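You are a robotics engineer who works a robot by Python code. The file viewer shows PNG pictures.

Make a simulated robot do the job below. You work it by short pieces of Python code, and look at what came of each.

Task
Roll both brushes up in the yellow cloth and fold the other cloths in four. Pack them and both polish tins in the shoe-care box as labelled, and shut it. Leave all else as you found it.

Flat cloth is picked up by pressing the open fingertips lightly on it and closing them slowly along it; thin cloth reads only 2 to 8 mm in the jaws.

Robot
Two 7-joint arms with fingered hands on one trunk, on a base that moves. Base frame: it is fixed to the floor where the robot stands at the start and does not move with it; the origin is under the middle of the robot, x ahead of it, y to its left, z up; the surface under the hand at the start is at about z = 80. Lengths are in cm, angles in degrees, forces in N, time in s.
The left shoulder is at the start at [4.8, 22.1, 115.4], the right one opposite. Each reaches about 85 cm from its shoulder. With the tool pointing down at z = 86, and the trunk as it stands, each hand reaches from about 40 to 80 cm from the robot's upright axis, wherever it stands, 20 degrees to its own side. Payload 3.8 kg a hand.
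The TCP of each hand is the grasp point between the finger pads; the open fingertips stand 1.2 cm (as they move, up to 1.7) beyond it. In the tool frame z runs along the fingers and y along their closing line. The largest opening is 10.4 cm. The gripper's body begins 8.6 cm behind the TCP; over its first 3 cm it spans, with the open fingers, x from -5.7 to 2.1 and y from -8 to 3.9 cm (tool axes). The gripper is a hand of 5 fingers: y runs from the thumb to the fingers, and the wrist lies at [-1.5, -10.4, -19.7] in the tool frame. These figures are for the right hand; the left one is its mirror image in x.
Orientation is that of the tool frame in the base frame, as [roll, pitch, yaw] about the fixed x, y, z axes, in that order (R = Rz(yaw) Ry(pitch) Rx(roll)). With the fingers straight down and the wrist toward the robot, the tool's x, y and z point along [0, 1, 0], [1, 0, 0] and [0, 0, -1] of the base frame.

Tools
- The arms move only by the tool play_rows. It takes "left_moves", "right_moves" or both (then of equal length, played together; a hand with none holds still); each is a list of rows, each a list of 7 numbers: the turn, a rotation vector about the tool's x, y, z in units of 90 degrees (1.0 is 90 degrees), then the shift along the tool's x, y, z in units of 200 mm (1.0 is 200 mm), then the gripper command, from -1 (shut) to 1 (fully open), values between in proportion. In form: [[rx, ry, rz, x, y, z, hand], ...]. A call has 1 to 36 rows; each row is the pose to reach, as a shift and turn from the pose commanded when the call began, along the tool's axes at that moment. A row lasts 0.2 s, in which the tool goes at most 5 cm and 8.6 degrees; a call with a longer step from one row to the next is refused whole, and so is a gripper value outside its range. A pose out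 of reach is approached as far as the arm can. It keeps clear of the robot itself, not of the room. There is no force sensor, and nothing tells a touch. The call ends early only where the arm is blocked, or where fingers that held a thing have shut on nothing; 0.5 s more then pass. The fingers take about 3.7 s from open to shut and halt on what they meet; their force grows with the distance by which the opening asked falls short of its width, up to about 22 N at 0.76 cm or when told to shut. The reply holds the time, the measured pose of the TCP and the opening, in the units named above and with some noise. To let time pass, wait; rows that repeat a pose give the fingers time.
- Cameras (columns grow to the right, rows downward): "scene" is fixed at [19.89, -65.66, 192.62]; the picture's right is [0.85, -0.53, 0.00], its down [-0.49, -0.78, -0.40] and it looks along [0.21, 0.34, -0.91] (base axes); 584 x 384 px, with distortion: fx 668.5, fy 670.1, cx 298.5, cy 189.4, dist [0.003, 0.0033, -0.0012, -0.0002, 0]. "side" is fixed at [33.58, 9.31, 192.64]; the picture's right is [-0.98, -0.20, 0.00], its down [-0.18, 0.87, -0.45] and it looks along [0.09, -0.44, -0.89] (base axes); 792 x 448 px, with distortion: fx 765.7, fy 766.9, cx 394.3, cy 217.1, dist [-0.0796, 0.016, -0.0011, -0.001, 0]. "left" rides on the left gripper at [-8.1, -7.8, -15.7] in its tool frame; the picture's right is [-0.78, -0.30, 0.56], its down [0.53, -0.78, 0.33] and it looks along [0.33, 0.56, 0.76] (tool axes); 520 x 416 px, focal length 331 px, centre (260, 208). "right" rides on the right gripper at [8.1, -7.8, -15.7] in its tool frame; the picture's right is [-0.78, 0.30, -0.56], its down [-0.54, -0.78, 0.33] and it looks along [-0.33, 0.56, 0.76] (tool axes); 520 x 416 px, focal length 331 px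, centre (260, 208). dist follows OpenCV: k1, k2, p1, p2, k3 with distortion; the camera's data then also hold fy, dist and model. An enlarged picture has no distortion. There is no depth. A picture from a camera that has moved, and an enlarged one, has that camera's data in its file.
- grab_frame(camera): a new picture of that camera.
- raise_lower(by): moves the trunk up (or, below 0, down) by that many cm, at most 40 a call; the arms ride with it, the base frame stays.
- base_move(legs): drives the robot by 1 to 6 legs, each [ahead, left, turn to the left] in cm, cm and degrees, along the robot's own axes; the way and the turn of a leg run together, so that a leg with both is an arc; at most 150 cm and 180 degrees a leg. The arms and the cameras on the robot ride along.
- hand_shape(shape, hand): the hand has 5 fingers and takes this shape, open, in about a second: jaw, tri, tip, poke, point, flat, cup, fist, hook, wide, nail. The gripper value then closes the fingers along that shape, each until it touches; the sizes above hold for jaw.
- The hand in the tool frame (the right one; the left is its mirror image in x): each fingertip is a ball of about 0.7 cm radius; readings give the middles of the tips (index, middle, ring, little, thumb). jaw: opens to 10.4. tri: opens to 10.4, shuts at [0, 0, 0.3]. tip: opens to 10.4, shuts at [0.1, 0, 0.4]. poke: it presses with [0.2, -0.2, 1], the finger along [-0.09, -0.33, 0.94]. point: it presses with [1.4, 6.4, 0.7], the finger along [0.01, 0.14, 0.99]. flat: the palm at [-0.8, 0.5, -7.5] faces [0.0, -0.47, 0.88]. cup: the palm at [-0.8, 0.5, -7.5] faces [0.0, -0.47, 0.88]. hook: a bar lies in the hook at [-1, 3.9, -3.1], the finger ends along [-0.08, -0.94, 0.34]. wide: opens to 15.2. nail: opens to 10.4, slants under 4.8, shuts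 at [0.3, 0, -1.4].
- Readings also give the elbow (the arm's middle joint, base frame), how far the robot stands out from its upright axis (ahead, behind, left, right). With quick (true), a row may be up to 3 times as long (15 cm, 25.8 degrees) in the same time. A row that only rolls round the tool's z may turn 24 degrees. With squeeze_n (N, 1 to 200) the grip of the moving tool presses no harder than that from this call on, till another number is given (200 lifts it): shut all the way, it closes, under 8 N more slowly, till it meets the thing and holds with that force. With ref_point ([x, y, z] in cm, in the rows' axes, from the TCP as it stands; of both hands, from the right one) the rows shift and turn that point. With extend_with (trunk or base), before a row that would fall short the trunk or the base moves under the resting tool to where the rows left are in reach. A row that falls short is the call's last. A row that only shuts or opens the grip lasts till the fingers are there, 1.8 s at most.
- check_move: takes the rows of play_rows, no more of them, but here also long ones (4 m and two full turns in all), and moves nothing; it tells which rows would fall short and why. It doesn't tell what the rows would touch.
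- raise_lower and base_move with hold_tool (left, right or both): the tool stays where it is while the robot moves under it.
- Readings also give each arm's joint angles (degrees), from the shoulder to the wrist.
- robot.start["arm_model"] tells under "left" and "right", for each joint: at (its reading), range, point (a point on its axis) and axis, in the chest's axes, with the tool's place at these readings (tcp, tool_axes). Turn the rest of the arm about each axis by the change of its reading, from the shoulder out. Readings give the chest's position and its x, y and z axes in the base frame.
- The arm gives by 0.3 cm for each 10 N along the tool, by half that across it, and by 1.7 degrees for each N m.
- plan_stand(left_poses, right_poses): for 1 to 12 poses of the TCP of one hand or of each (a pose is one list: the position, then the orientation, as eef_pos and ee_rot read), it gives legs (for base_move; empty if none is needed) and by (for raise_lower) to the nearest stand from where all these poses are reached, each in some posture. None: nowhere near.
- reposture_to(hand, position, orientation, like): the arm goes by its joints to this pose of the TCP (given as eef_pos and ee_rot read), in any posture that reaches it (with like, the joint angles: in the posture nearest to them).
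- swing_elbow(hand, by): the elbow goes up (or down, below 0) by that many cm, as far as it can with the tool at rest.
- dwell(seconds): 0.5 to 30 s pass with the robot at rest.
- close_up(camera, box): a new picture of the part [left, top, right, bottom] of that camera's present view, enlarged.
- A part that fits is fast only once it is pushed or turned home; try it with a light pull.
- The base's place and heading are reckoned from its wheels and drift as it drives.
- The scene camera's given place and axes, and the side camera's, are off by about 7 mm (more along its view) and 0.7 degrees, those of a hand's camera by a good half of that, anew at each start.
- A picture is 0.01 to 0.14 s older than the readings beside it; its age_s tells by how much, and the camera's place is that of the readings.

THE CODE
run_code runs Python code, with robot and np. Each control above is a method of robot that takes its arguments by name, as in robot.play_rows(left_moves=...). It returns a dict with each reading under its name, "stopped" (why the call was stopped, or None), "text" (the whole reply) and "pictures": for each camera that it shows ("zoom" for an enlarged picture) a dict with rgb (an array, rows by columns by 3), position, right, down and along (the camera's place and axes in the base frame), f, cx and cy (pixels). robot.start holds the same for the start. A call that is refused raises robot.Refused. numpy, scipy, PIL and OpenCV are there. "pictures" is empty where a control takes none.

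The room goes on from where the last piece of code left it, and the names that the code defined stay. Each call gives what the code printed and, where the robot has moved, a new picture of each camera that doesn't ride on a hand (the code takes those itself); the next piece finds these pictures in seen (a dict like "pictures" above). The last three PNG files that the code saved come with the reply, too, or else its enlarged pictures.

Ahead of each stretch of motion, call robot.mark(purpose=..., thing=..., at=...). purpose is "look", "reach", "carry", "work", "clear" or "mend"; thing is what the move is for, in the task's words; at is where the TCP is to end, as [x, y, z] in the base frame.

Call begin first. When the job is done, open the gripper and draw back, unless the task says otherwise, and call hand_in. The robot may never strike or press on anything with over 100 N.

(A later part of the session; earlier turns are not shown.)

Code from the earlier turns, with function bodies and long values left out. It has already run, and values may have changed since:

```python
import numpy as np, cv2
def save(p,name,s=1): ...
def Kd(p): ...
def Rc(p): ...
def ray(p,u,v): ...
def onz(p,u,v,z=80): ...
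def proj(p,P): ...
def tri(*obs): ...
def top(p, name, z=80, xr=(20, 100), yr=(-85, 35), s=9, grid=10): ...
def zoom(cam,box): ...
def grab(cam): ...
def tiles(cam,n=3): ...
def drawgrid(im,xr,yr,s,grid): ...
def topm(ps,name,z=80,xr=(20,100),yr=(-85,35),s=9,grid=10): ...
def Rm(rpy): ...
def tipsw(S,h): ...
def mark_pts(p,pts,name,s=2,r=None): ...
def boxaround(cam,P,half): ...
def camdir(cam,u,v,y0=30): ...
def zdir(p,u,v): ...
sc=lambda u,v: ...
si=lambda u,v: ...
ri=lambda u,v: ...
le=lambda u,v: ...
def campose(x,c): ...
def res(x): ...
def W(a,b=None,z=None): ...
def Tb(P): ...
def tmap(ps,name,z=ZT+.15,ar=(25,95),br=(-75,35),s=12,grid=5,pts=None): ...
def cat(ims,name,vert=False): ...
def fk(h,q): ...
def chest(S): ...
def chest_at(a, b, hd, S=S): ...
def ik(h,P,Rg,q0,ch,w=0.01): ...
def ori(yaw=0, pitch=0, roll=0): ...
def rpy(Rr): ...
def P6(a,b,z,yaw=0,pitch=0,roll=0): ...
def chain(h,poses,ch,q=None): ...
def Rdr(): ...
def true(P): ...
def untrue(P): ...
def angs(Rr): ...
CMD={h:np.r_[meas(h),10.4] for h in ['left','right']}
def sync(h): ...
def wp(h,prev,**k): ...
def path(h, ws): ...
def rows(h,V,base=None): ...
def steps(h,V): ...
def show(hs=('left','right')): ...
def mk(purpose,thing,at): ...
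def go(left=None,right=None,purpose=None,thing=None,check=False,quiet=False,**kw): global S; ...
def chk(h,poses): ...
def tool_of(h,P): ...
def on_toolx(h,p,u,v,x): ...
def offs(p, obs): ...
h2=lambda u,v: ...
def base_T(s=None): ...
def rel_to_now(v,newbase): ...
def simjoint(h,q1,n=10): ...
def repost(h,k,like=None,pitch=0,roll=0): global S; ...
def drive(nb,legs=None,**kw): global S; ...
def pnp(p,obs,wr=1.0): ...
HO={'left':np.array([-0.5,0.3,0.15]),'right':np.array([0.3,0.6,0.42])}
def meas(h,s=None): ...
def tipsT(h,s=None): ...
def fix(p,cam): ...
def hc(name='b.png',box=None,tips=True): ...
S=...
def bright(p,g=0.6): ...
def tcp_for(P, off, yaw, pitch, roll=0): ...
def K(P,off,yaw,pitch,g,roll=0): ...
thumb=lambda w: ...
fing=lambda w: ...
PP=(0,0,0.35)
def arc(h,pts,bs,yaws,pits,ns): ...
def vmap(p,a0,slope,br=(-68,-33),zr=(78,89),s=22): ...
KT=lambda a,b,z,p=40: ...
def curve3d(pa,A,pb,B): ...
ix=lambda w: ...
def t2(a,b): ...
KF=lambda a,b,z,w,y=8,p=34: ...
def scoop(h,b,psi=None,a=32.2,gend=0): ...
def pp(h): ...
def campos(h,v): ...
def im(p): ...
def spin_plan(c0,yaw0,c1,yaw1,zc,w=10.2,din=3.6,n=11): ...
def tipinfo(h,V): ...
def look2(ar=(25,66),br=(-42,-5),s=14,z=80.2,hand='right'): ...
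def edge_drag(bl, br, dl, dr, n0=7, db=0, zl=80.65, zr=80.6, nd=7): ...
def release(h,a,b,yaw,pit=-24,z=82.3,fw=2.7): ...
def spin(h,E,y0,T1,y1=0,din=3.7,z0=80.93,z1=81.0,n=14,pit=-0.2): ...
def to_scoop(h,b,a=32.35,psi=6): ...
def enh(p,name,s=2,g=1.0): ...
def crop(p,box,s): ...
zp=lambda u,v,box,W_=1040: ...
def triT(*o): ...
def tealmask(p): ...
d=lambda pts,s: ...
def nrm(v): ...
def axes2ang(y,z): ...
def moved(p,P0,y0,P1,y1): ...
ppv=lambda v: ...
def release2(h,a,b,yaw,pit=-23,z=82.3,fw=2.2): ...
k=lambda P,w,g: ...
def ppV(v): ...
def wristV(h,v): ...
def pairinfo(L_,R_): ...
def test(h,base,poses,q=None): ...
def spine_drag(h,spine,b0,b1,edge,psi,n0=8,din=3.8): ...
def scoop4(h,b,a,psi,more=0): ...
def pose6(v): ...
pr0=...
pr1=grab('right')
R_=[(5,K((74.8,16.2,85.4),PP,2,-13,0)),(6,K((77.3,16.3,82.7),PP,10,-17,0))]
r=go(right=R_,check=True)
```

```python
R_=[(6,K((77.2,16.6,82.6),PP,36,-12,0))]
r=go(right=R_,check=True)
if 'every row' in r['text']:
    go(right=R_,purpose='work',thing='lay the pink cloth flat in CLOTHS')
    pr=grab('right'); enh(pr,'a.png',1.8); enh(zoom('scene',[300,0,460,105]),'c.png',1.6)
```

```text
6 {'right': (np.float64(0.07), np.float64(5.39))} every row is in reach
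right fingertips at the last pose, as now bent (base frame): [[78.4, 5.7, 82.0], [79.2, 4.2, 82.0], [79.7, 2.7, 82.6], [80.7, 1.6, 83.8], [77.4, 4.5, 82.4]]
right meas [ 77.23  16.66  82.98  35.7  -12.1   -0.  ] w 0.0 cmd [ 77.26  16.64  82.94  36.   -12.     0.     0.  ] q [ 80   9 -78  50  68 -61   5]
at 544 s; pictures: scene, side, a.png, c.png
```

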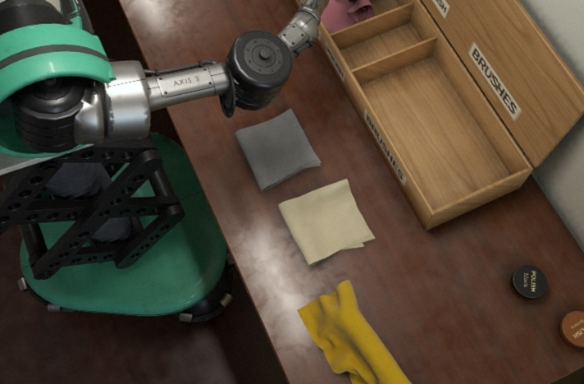

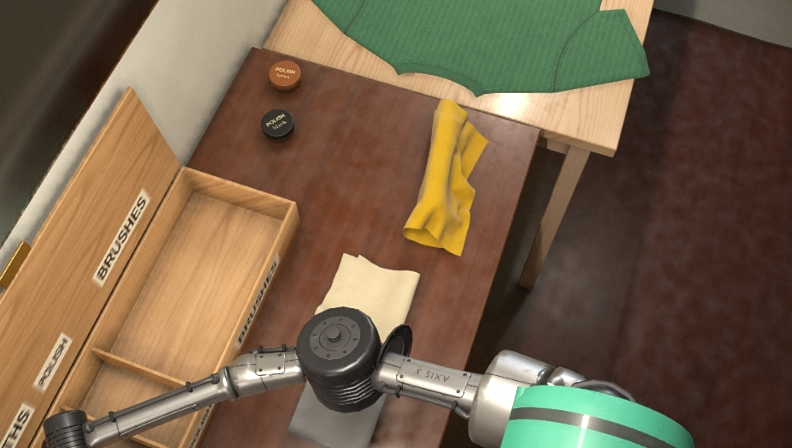

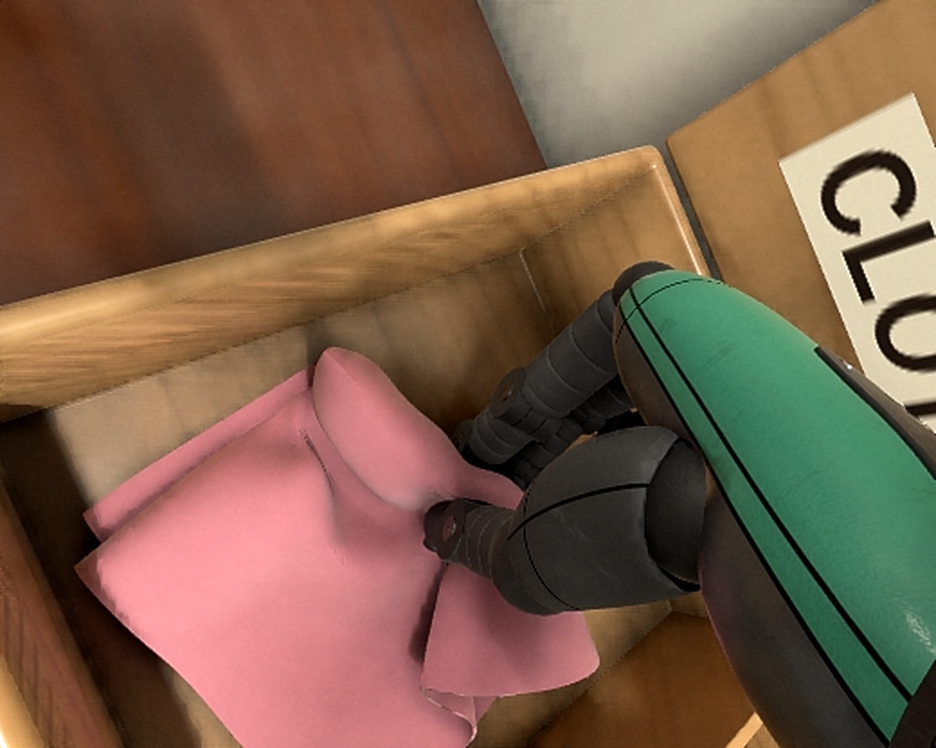

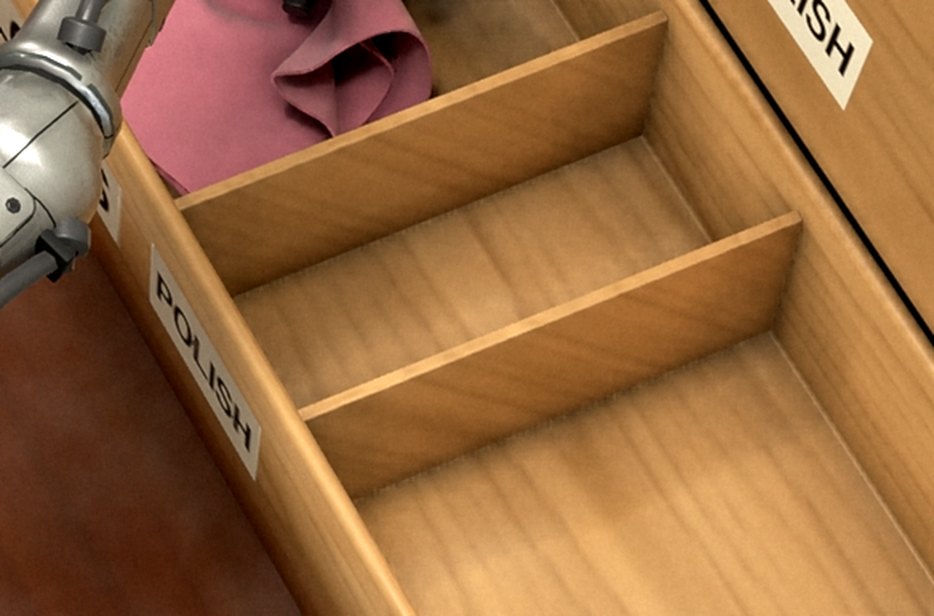

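```python
R_=[(4,K((76.9,15.8,82.6),thumb(1.5),20,-3,1.5)),(5,K((78.5,13.4,82.4),thumb(1.8),5,12,1.8)),(4,K((78.3,13.2,87),thumb(1.8),5,14,1.8)),(4,K((75.5,12,92),thumb(3),5,16,3))]
r=go(right=R_,check=True)
if 'every row' in r['text']:
    go(right=R_,purpose='clear',thing='pink cloth in CLOTHS')
    pr=grab('right'); enh(pr,'a.png',1.8); tmap([pr],'b.png',81.5,(62,88),(0,30),18); enh(zoom('scene',[300,0,460,105]),'c.png',1.6)
```

```text
17 {'right': (np.float64(1.77), np.float64(5.58))} every row is in reach
right fingertips at the last pose, as now bent (base frame): [[78.7, 1.1, 92.2], [78.6, -0.6, 92.2], [78.0, -2.1, 92.6], [77.8, -3.6, 93.8], [77.3, 0.7, 91.9]]
right meas [77.57 12.19 93.03  4.84 16.    0.21] w 3.0 cmd [77.6  12.18 92.92  5.   16.    0.    3.  ] q [ 81  31 -80  94  29 -65  66]
at 548 s; pictures: scene, side, a.png, b.png, c.png
```

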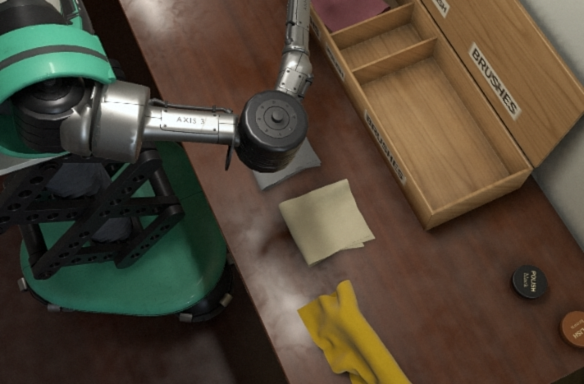

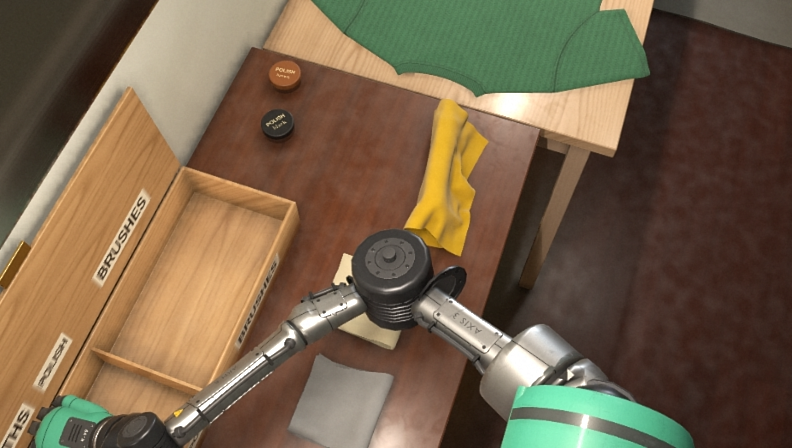

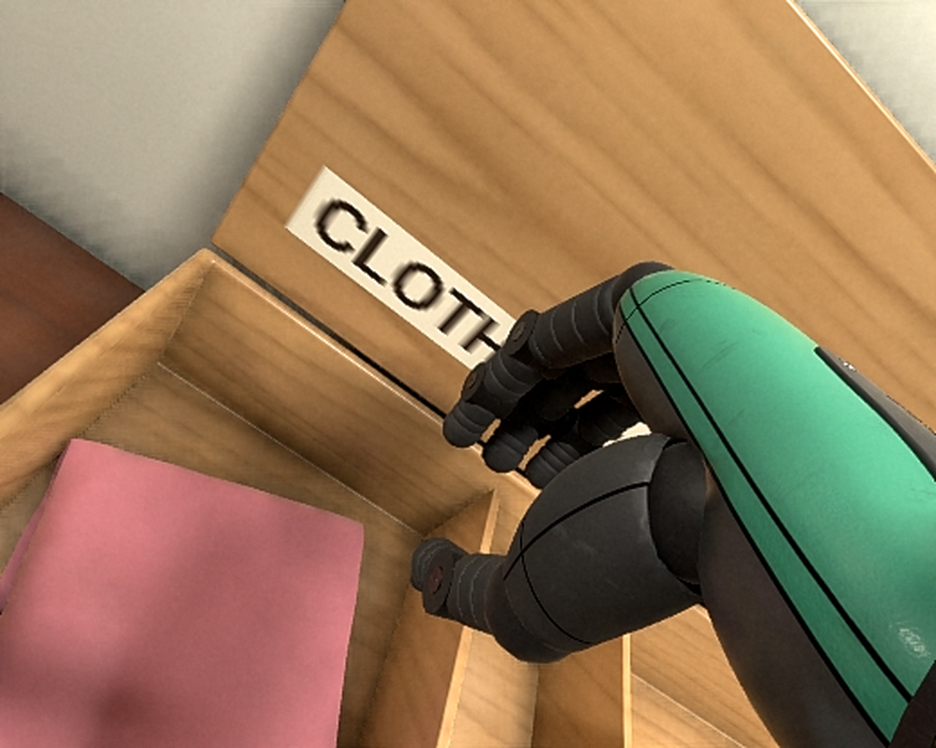

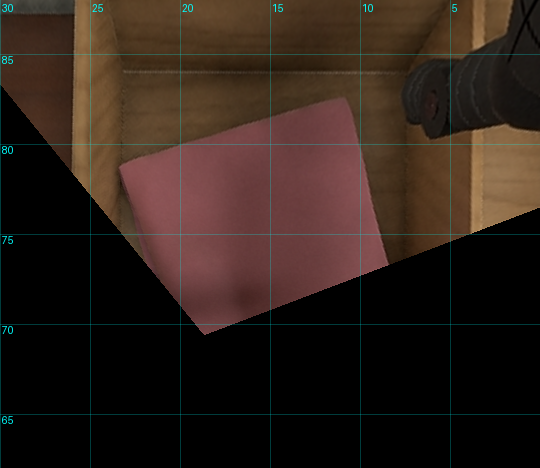

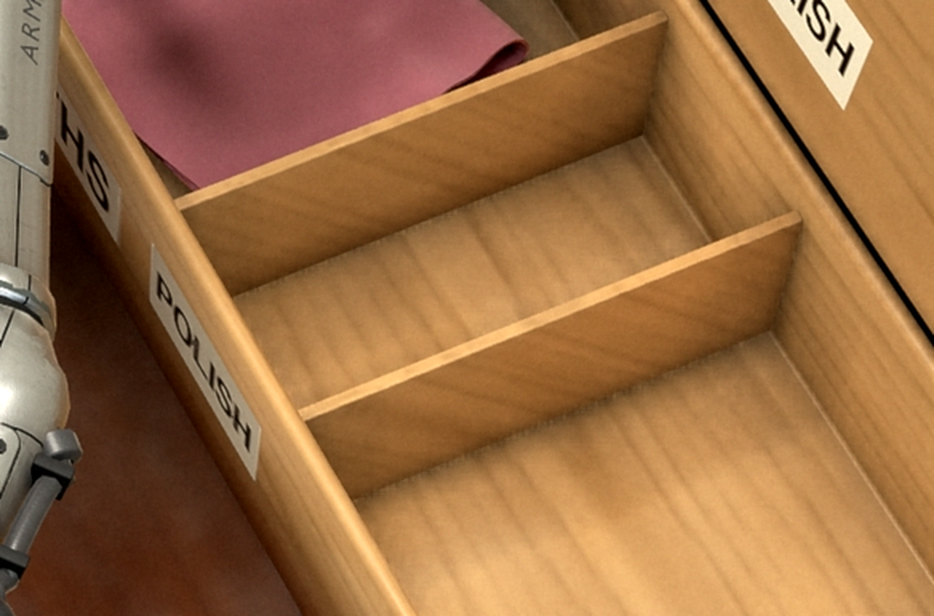

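```python
print(base_T())
ch=chest(S)
for psi in (0,-20):
    chain('right',[(60,0,95,0,10,0),(42,-25,84,psi,-3,0),(37,-25,81,psi,-2,0),(33,-25,77.5,psi,39,0),(30,-25,77.3,psi,40,0),(36,-25,79,psi,40,0),(32.8,-25,81.6,psi,40,0),(40,-20,94,psi,35,0),(59,15,96,0,14,0)],ch); print()
p1=grab('scene'); p2=grab('side')
cat([tmap([p],None,81,(30,62),(-38,4),14) for p in (p1,p2)],'a.png')
```

```text
(np.float64(13.667612302253652), np.float64(15.001295742544531), np.float64(-0.2999999999999998))
r (60, 0, 95, 0, 10, 0) [ 80.  62. -77. 136.  37. -80.  75.] 0.02 [ 34. -32. 111.]
r (42, -25, 84, 0, -3, 0) [ 61. 124. -90. 141.  49. -25.  43.] 0.06 [  7. -33. 124.]
r (37, -25, 81, 0, -2, 0) [  68.  130. -108.  143.   35.  -19.   44.] 0.03 [  3. -31. 123.]
r (33, -25, 77.5, 0, 39, 0) [  62.  109. -146.  122.   80.   71.  -22.] 0.13 [ 10. -35. 118.]
r (30, -25, 77.3, 0, 40, 0) [  53.  103. -146.  120.   81.   83.  -22.] 0.02 [ 13. -36. 117.]
r (36, -25, 79, 0, 40, 0) [  55.  108. -135.  125.   84.   70.  -22.] 0.01 [ 11. -36. 119.]
r (32.8, -25, 81.6, 0, 40, 0) [  50.  115. -135.  128.   78.   71.  -20.] 0.0 [  9. -35. 122.]
r (40, -20, 94, 0, 35, 0) [  43.  135. -107.  143.   75.   51.   -4.] 5.28 [  7. -30. 130.]
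r (59, 15, 96, 0, 14, 0) [ 87.  30. -86. 127.  31. -97.  90.] 0.1 [ 44. -19. 111.]

r (60, 0, 95, 0, 10, 0) [ 80.  62. -77. 136.  37. -80.  75.] 0.02 [ 34. -32. 111.]
r (42, -25, 84, -20, -3, 0) [ 69. 121. -96. 143.  38. -41.  68.] 1.06 [  7. -34. 121.]
r (37, -25, 81, -20, -2, 0) [  72.  128. -112.  143.   22.  -31.   72.] 1.96 [  4. -32. 121.]
r (33, -25, 77.5, -20, 39, 0) [  51.   95. -141.  130.  -74.  -94.  148.] 0.07 [ 16. -37. 114.]
r (30, -25, 77.3, -20, 40, 0) [  47.   91. -145.  127.  -76. -102.  150.] 0.01 [ 17. -36. 113.]
r (36, -25, 79, -20, 40, 0) [  52.   98. -136.  132.  -72.  -89.  145.] 0.01 [ 15. -36. 115.]
r (32.8, -25, 81.6, -20, 40, 0) [  48.  105. -138.  137.  -79.  -89.  147.] 0.01 [ 13. -36. 118.]
r (40, -20, 94, -20, 35, 0) [  46.  118. -121.  143.  -85.  -74.  152.] 9.01 [ 10. -34. 123.]
r (59, 15, 96, 0, 14, 0) [  80.   29.  -81.  127.   26. -100.   86.] 0.07 [ 44. -19. 108.]
at 548 s; pictures: a.png
```

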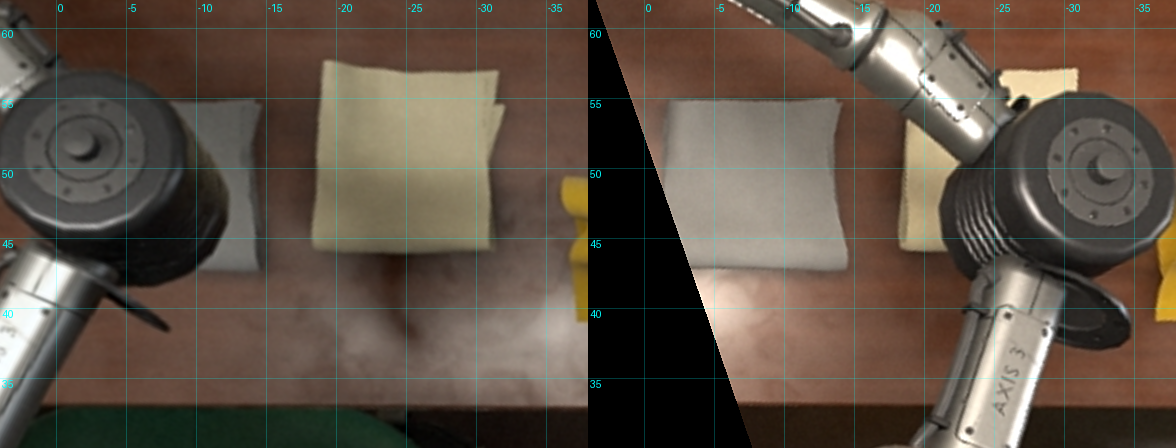

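```python
R_=[(5,dict(a=74,b=4,z=97,yaw=4,pitch=17,g=5)),(8,dict(a=70,b=-14,z=98,yaw=0,pitch=18,g=8))]
L_=[(7,K((61.5,31,99.8),PP,-5,25,0)),(7,K((59.5,17,96.6),PP,-4,14,0)),(4,K((63.2,15.3,93.2),PP,-4,8,0)),(4,K((67.5,15.2,90.6),PP,-4,1,0)),(5,K((72,15.2,88.3),PP,-4,-7,0))]
VL=path('left',L_); VR=path('right',R_); print(min(np.linalg.norm(campos('left',l)-campos('right',VR[min(i,len(VR)-1)])) for i,l in enumerate(VL)))
r=go(left=L_,right=R_,check=True)
if 'every row' in r['text']:
    robot.mark(purpose='carry',thing='folded teal cloth into CLOTHS',at=[float(x) for x in W(72,15.2,88.3)])
    go(left=L_,right=R_)
    pl=grab('left'); enh(pl,'a.png',1.8); tmap([pl],'b.png',87.8,(56,88),(0,30),18); enh(zoom('scene',[260,0,420,105]),'c.png',1.6)
```

```text
14.118853336910277
27 {'left': (np.float64(2.51), np.float64(1.92)), 'right': (np.float64(2.68), np.float64(0.62))} every row is in reach
left fingertips at the last pose, as now bent (base frame): [[73.8, 3.3, 88.1], [74.3, 5.4, 88.1], [74.4, 7.0, 88.4], [75.1, 8.4, 89.7], [72.6, 4.5, 88.4]]
right fingertips at the last pose, as now bent (base frame): [[69.6, -24.1, 97.9], [69.4, -25.8, 97.9], [69.1, -27.4, 98.4], [68.8, -28.9, 99.6], [65.2, -24.1, 96.6]]
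left meas [71.98 15.07 88.7  -4.12 -6.9  -0.2 ] w 0.0 cmd [72.04 15.2  88.65 -4.   -7.    0.    0.  ] q [ 83  17 -80  79  50 -76  59]
right meas [ 69.99 -13.94  98.07   0.17  18.     0.11] w 8.01 cmd [ 70. -14.  98.   0.  18.   0.   8.] q [ 79  79 -74 118  44 -50  54]
at 554 s; pictures: scene, side, a.png, b.png, c.png
```

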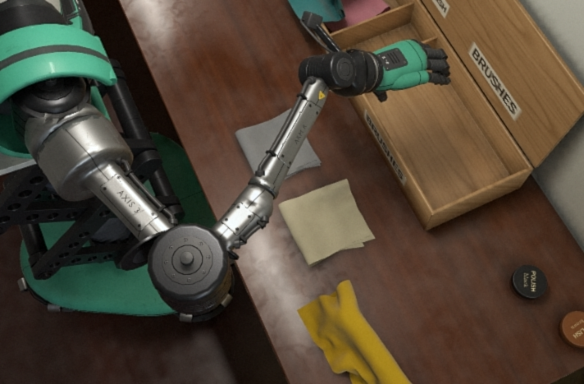

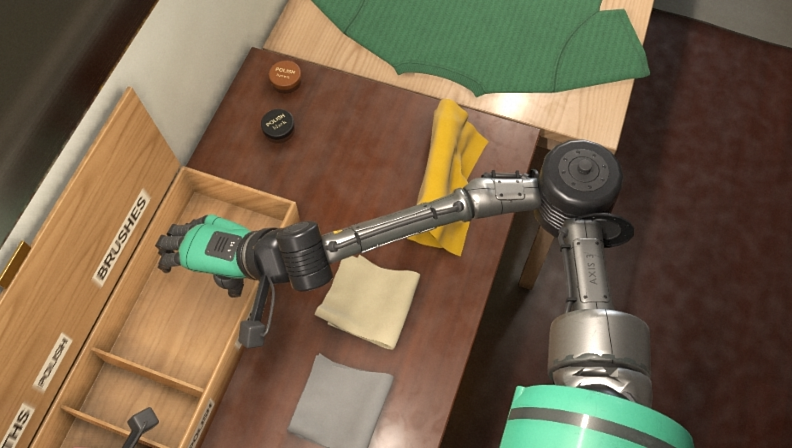

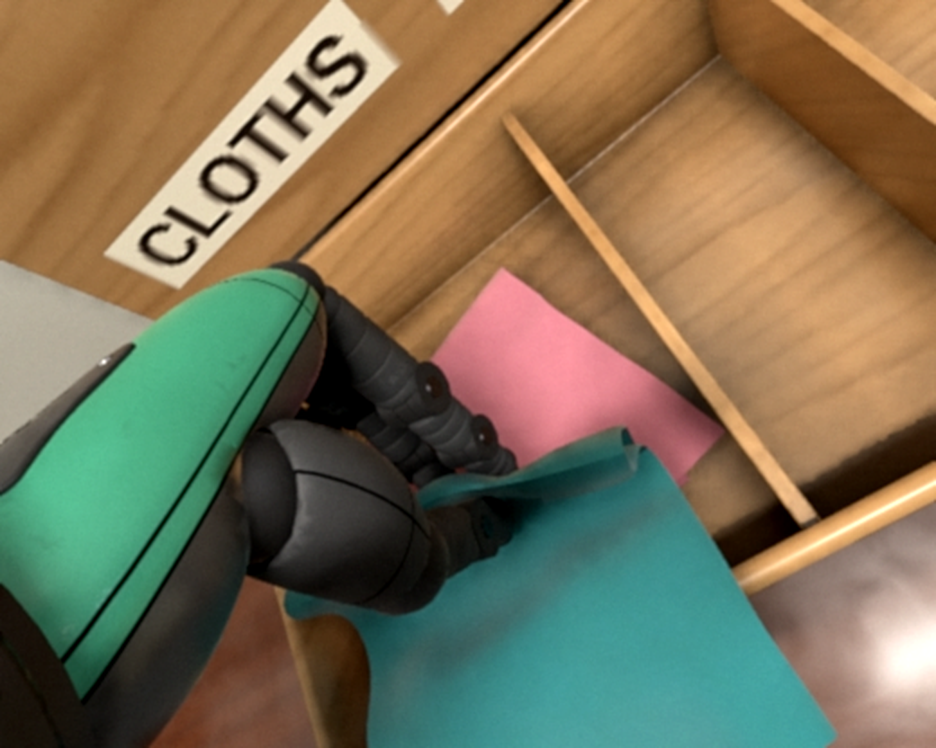

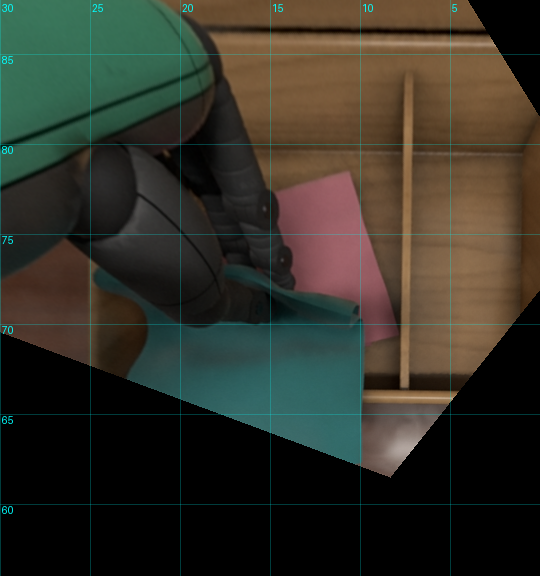

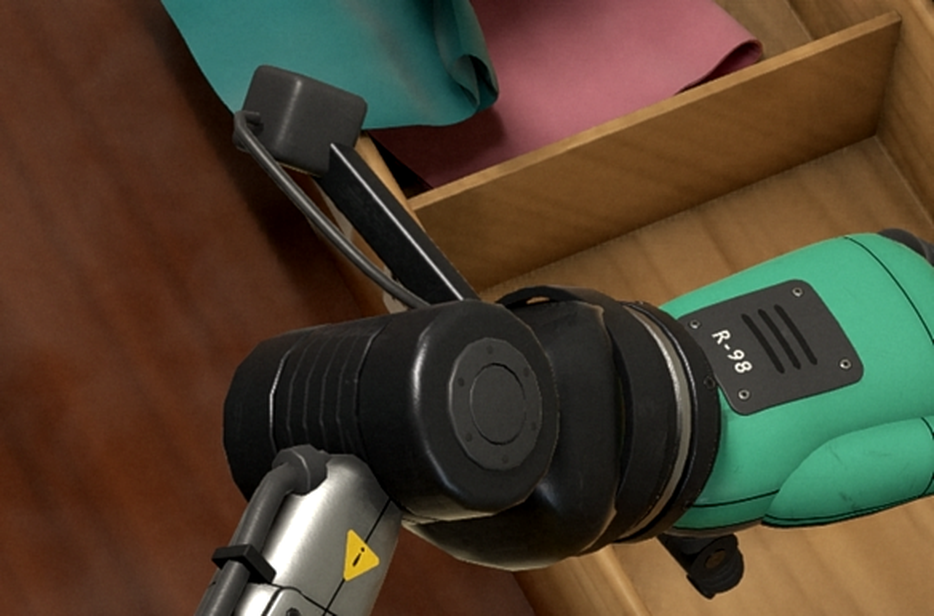

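```python
L_=[(5,K((75.4,14.2,86.1),PP,-3,-12,0)),(6,K((78.5,14.0,84.0),PP,-1,-15,0))]
r=go(left=L_,check=True)
if 'every row' in r['text']:
    go(left=L_,purpose='carry',thing='folded teal cloth into CLOTHS')
    pl=grab('left'); enh(pl,'a.png',1.8); tmap([pl],'b.png',82.5,(62,88),(0,30),18); enh(zoom('scene',[300,0,460,105]),'c.png',1.6)
```

```text
11 {'left': (np.float64(1.0), np.float64(1.25))} every row is in reach
left fingertips at the last pose, as now bent (base frame): [[80.1, 1.3, 83.8], [80.5, 3.4, 83.8], [80.6, 5.0, 84.1], [81.3, 6.4, 85.3], [78.9, 2.4, 84.3]]
left meas [ 78.52  14.02  84.32  -0.97 -14.7    0.1 ] w 0.0 cmd [ 78.59  14.    84.34  -1.   -15.     0.     0.  ] q [ 86  -5 -82  33  61 -67  40]
at 556 s; pictures: scene, side, a.png, b.png, c.png
```

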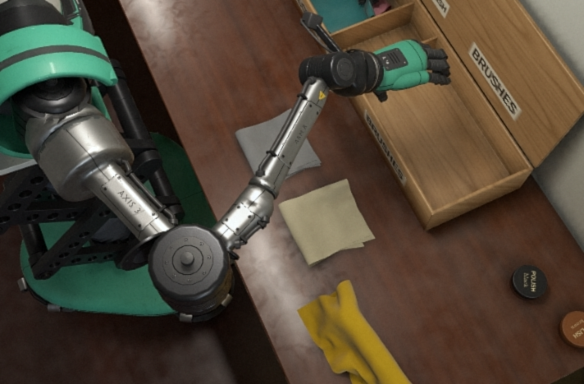

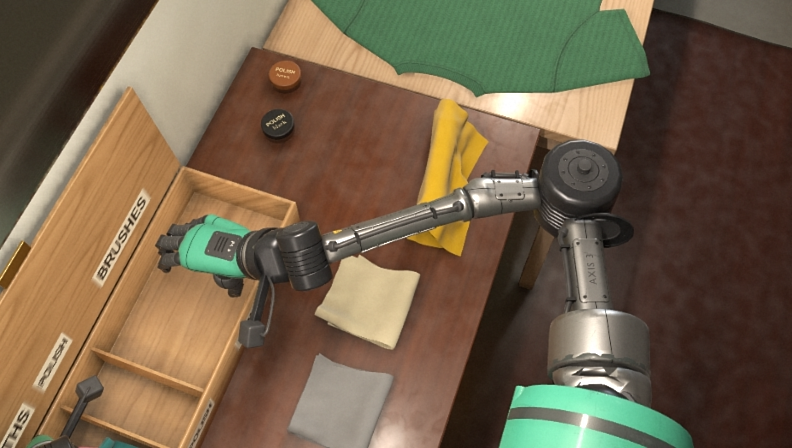

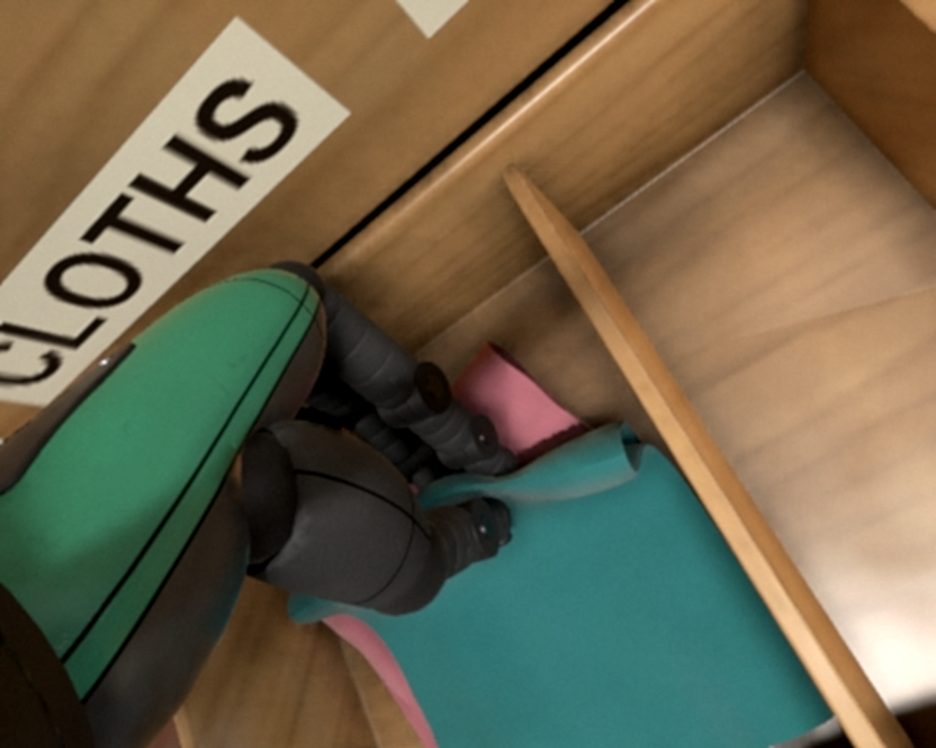

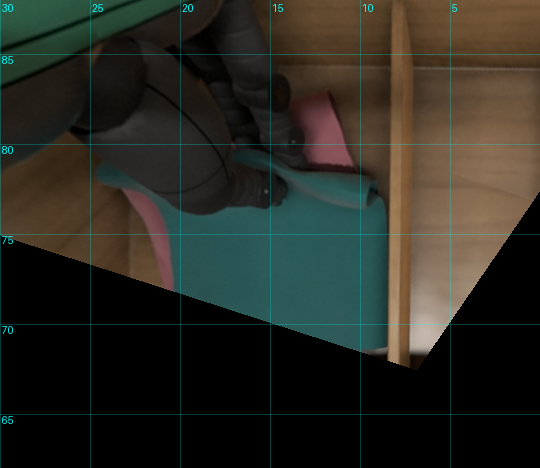

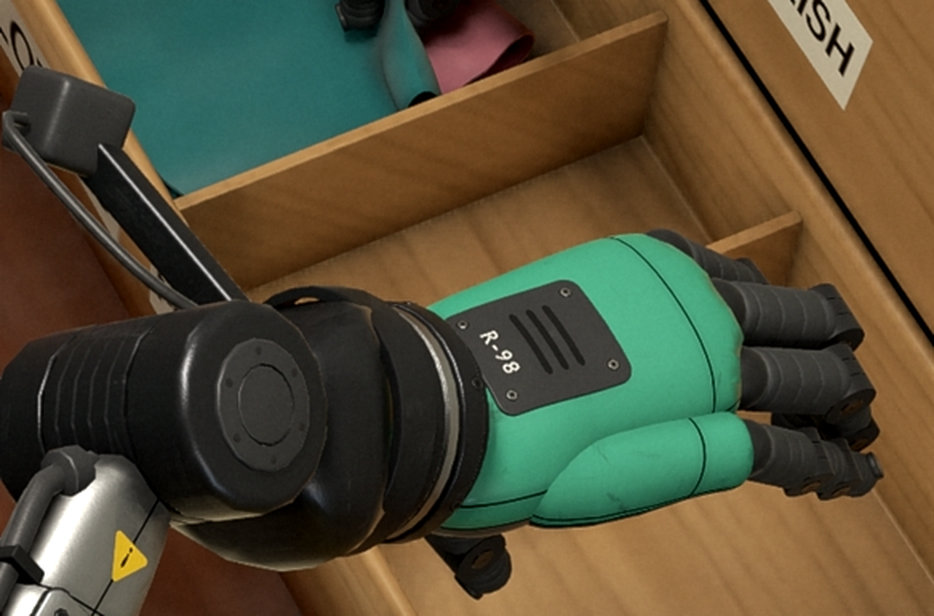

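```python
L_=[(4,K((77.9,14.3,84.3),thumb(1.5),-2,-3,1.5)),(5,K((79.4,15.6,83.9),thumb(1.8),-2,14,1.8)),(4,K((79.0,15.8,88.5),thumb(1.8),-2,15,1.8)),(5,K((73,18,94),thumb(4),-2,12,4))]
r=go(left=L_,check=True)
if 'every row' in r['text']:
    go(left=L_,purpose='clear',thing='teal cloth in CLOTHS')
    pl=grab('left'); enh(pl,'a.png',1.8); tmap([pl],'b.png',82.8,(62,88),(0,30),18); enh(zoom('scene',[300,0,460,105]),'c.png',1.6)
```

```text
18 {'left': (np.float64(1.93), np.float64(4.33))} every row is in reach
left fingertips at the last pose, as now bent (base frame): [[77.8, 5.5, 94.4], [78.3, 7.6, 94.4], [78.3, 9.2, 94.7], [78.4, 10.7, 96.0], [76.6, 6.7, 94.2]]
left meas [75.53 17.87 94.97 -2.04 12.    0.2 ] w 3.93 cmd [75.66 17.91 94.87 -2.   12.    0.    4.  ] q [ 90  25 -86  91  38 -71  72]
at 560 s; pictures: scene, side, a.png, b.png, c.png
```

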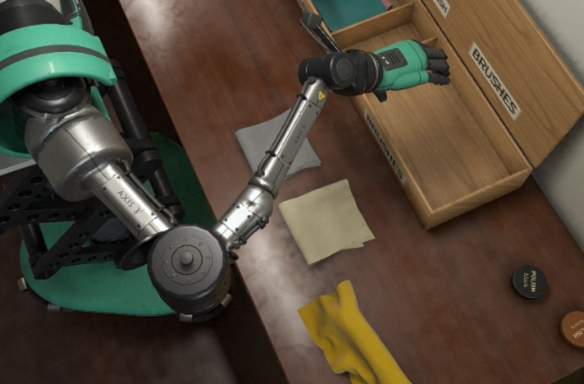

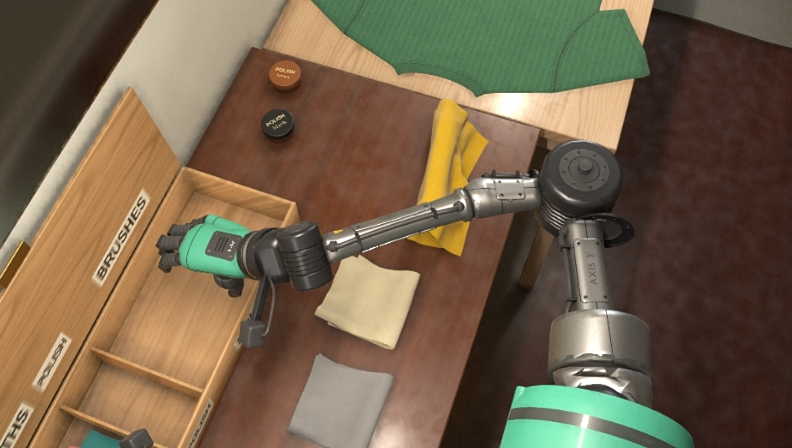

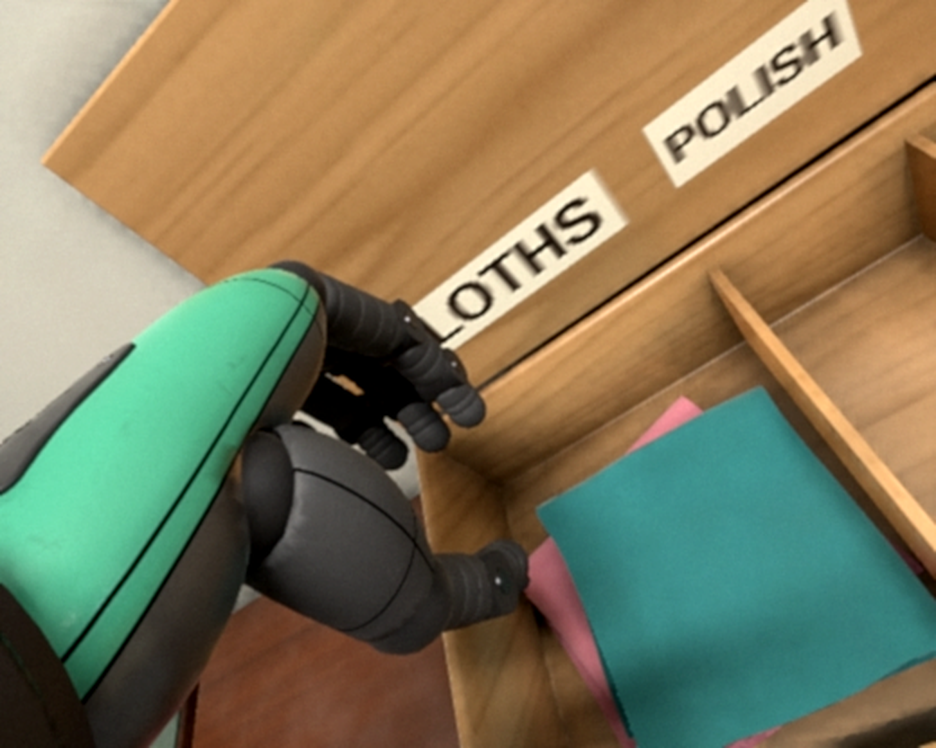

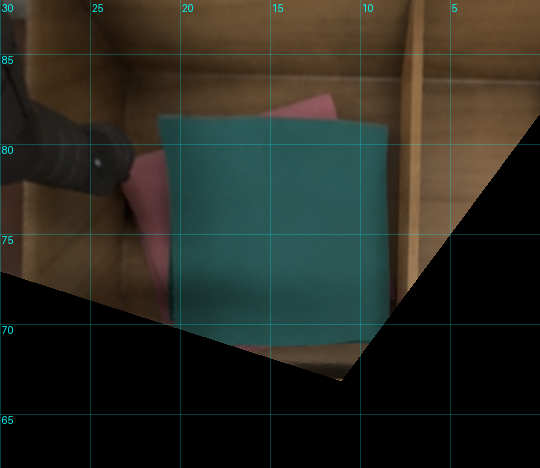

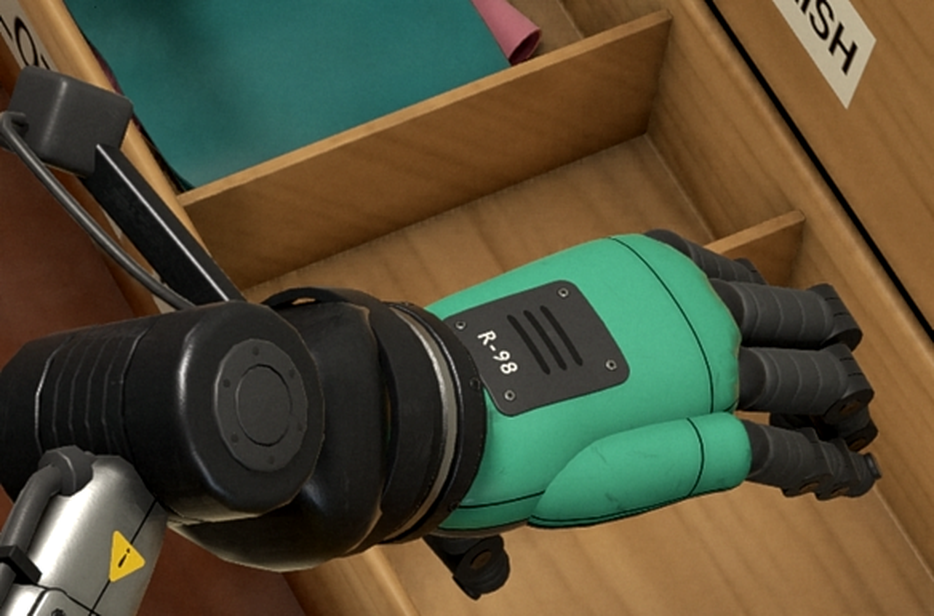

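```python
robot.mark(purpose='reach',thing='folded grey and cream cloths',at=[float(x) for x in W(54,-10,95)])
drive((-8,-13,0))
pl=grab('left'); pr=grab('right'); p1=grab('scene'); p2=grab('side')
cat([tmap([p],None,80.6,(30,70),(-38,8),11) for p in (pl,pr)],'a.png'); cat([tmap([p],None,80.6,(30,70),(-38,8),11) for p in (p1,p2)],'b.png'); hc('c.png')
```

```text
legs [[-21.594255578910076, -28.057957446254846, 0.2999999999999998]]
None [-9.62, -11.24, -7.5] [ -8.14 -12.36  -0.3 ] [-9.08, -11.68, 115.9] 563.4
left meas [53.71 -9.63 94.96 -2.04 12.    0.2 ] w 3.93 cmd [53.71 -9.63 94.96 -2.04 12.    0.2   4.  ] q [ 90  25 -87  91  38 -71  72]
right meas [ 48.09 -41.48  98.09   0.27  18.     0.11] w 8.01 cmd [ 48.09 -41.48  98.09   0.27  18.     0.11   8.  ] q [ 79  79 -74 118  44 -50  54]
at 563 s; pictures: scene, side, a.png, b.png, c.png
```

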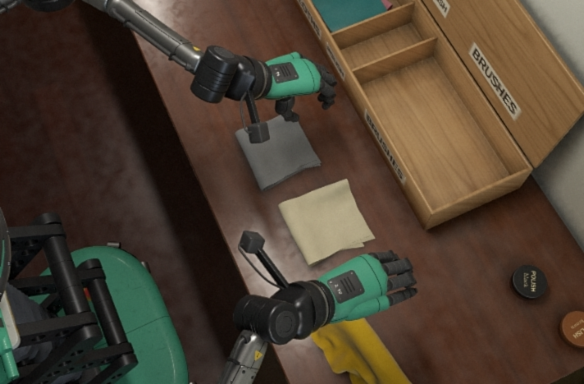

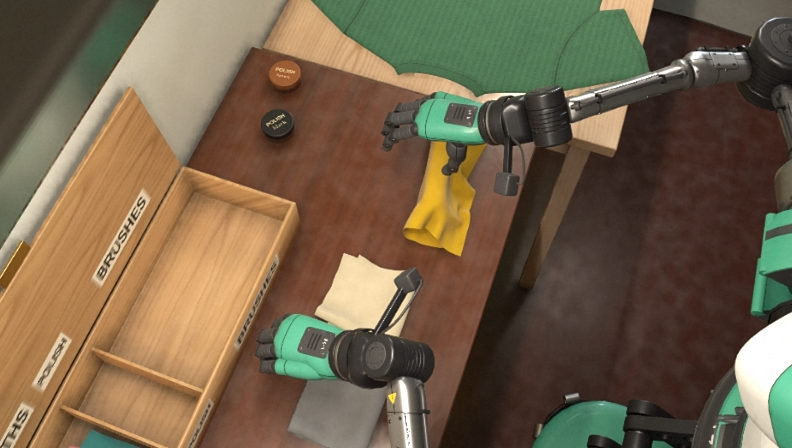

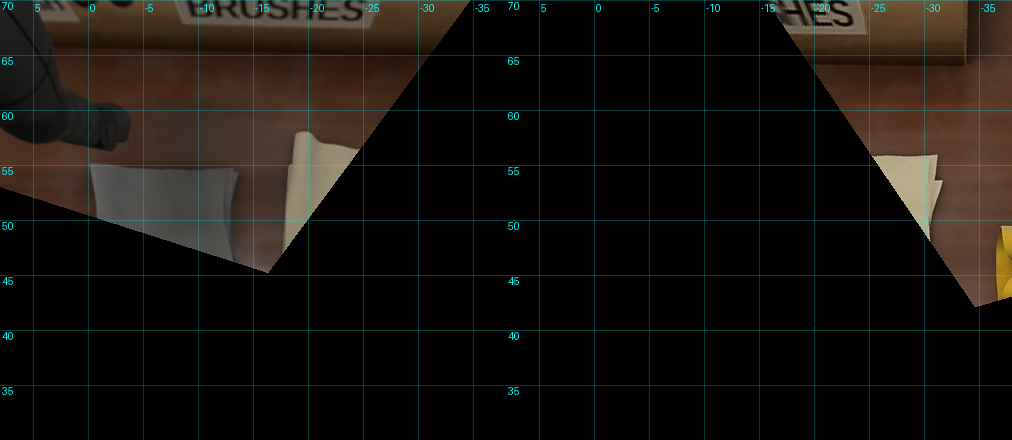

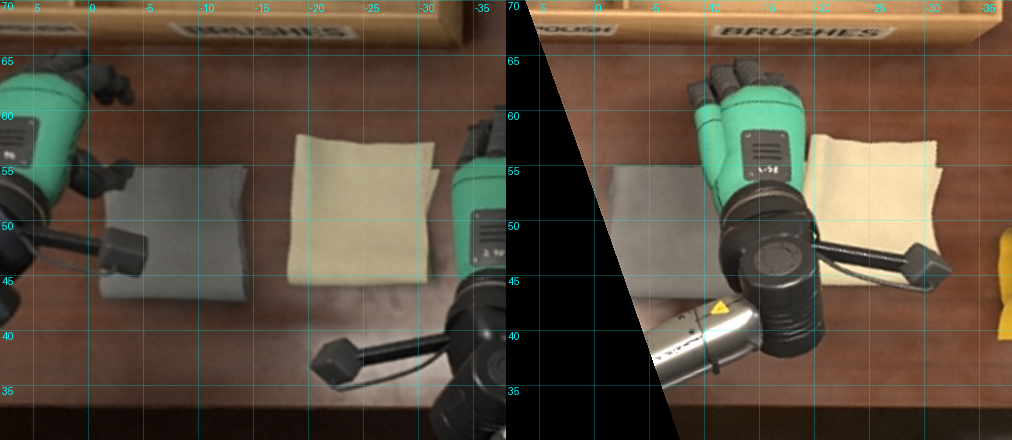

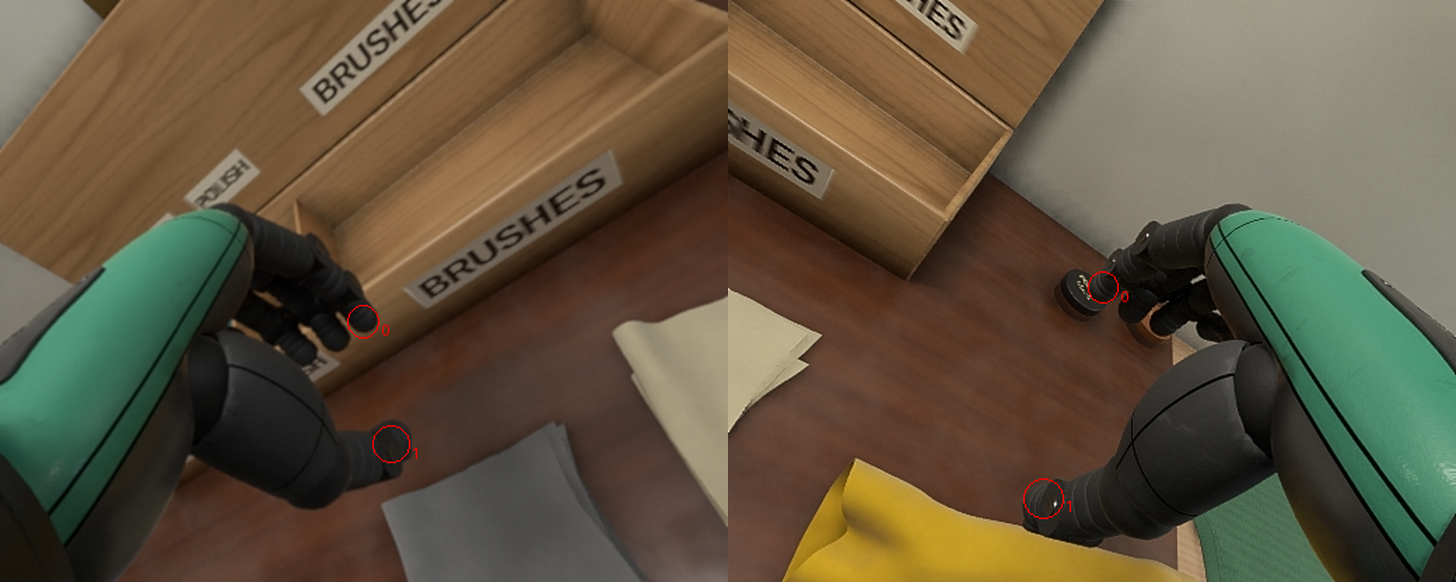

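```python
HO['left']=HO['left']+[0.3,-0.85,0]; HO['right']=HO['right']+[1.0,-0.4,0]
for h in CMD: sync(h)
def tipcheck(h,name,half=45):
    T=W(tipsT(h)); ims=[]
    for cam in ('scene','side'):
        p=grab(cam); u,v=proj(p,T).mean(0); H_,W_=p['rgb'].shape[:2]
        u=np.clip(u,half*1.5,W_-half*1.5); v=np.clip(v,half,H_-half)
        z=zoom(cam,[u-half*1.5,v-half,u+half*1.5,v+half]); ims.append(mark_pts(z,T,None,s=1,r=.7))
    cat(ims,name)
tipcheck('left','a.png'); tipcheck('right','b.png')
```

```text
at 563 s; pictures: a.png, b.png
```

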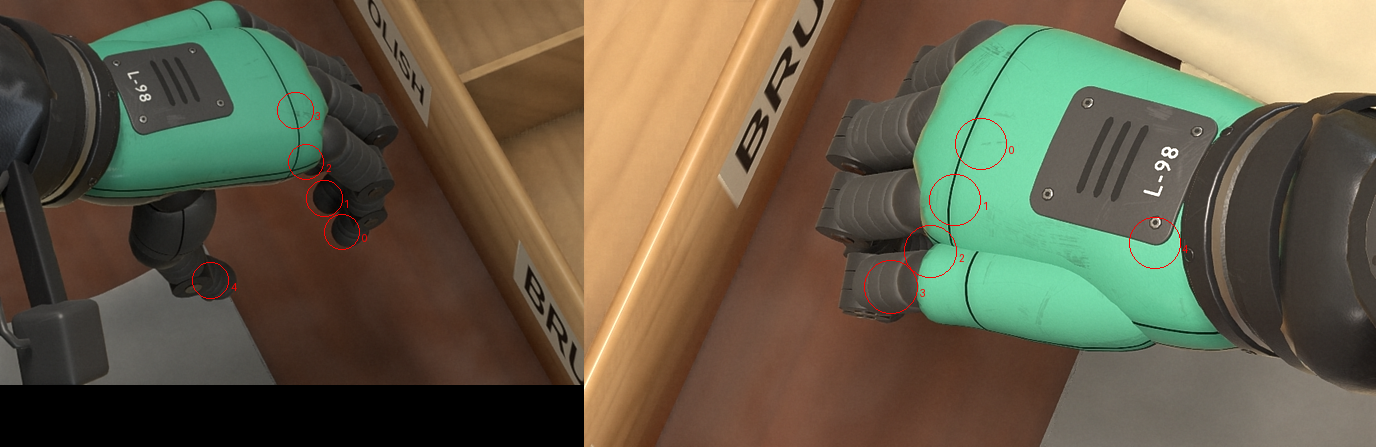

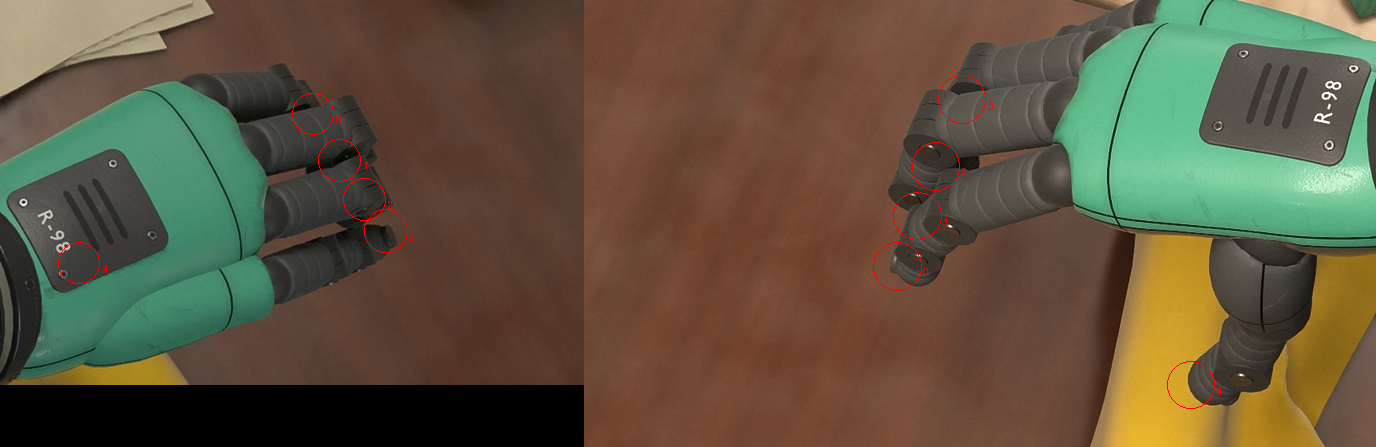

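```python
HO['right']=HO['right']+[-0.55,0,0]; sync('right')
L_=spine_drag('left',42.9,-7.9,-7.9,33.15,-2,n0=10,din=4.3)
r=go(left=L_,check=True)
if 'every row' in r['text']:
    go(left=L_,purpose='work',thing='slide the folded grey cloth to the table edge')
    ps=zoom('scene',[140,80,340,212]); T=W(tipsT('left'))
    tmap([ps],'b.png',80.8,(22,50),(-20,6),24); mark_pts(ps,T,'a.png',s=2,r=.7)
```

```text
29 {'left': (np.float64(2.13), np.float64(8.41))} every row is in reach
left fingertips at the last pose, as now bent (base frame): [[31.0, -13.3, 78.7], [31.3, -11.6, 78.7], [31.4, -9.9, 79.0], [31.0, -8.3, 80.2], [26.9, -12.0, 75.3]]
left meas [29.7  -7.75 77.58 -2.   40.4  -0.  ] w 10.11 cmd [29.62 -7.73 77.44 -2.   40.    0.   10.2 ] q [  61   33 -119  120  -38  -99  112]
at 570 s; pictures: scene, side, b.png, a.png
```

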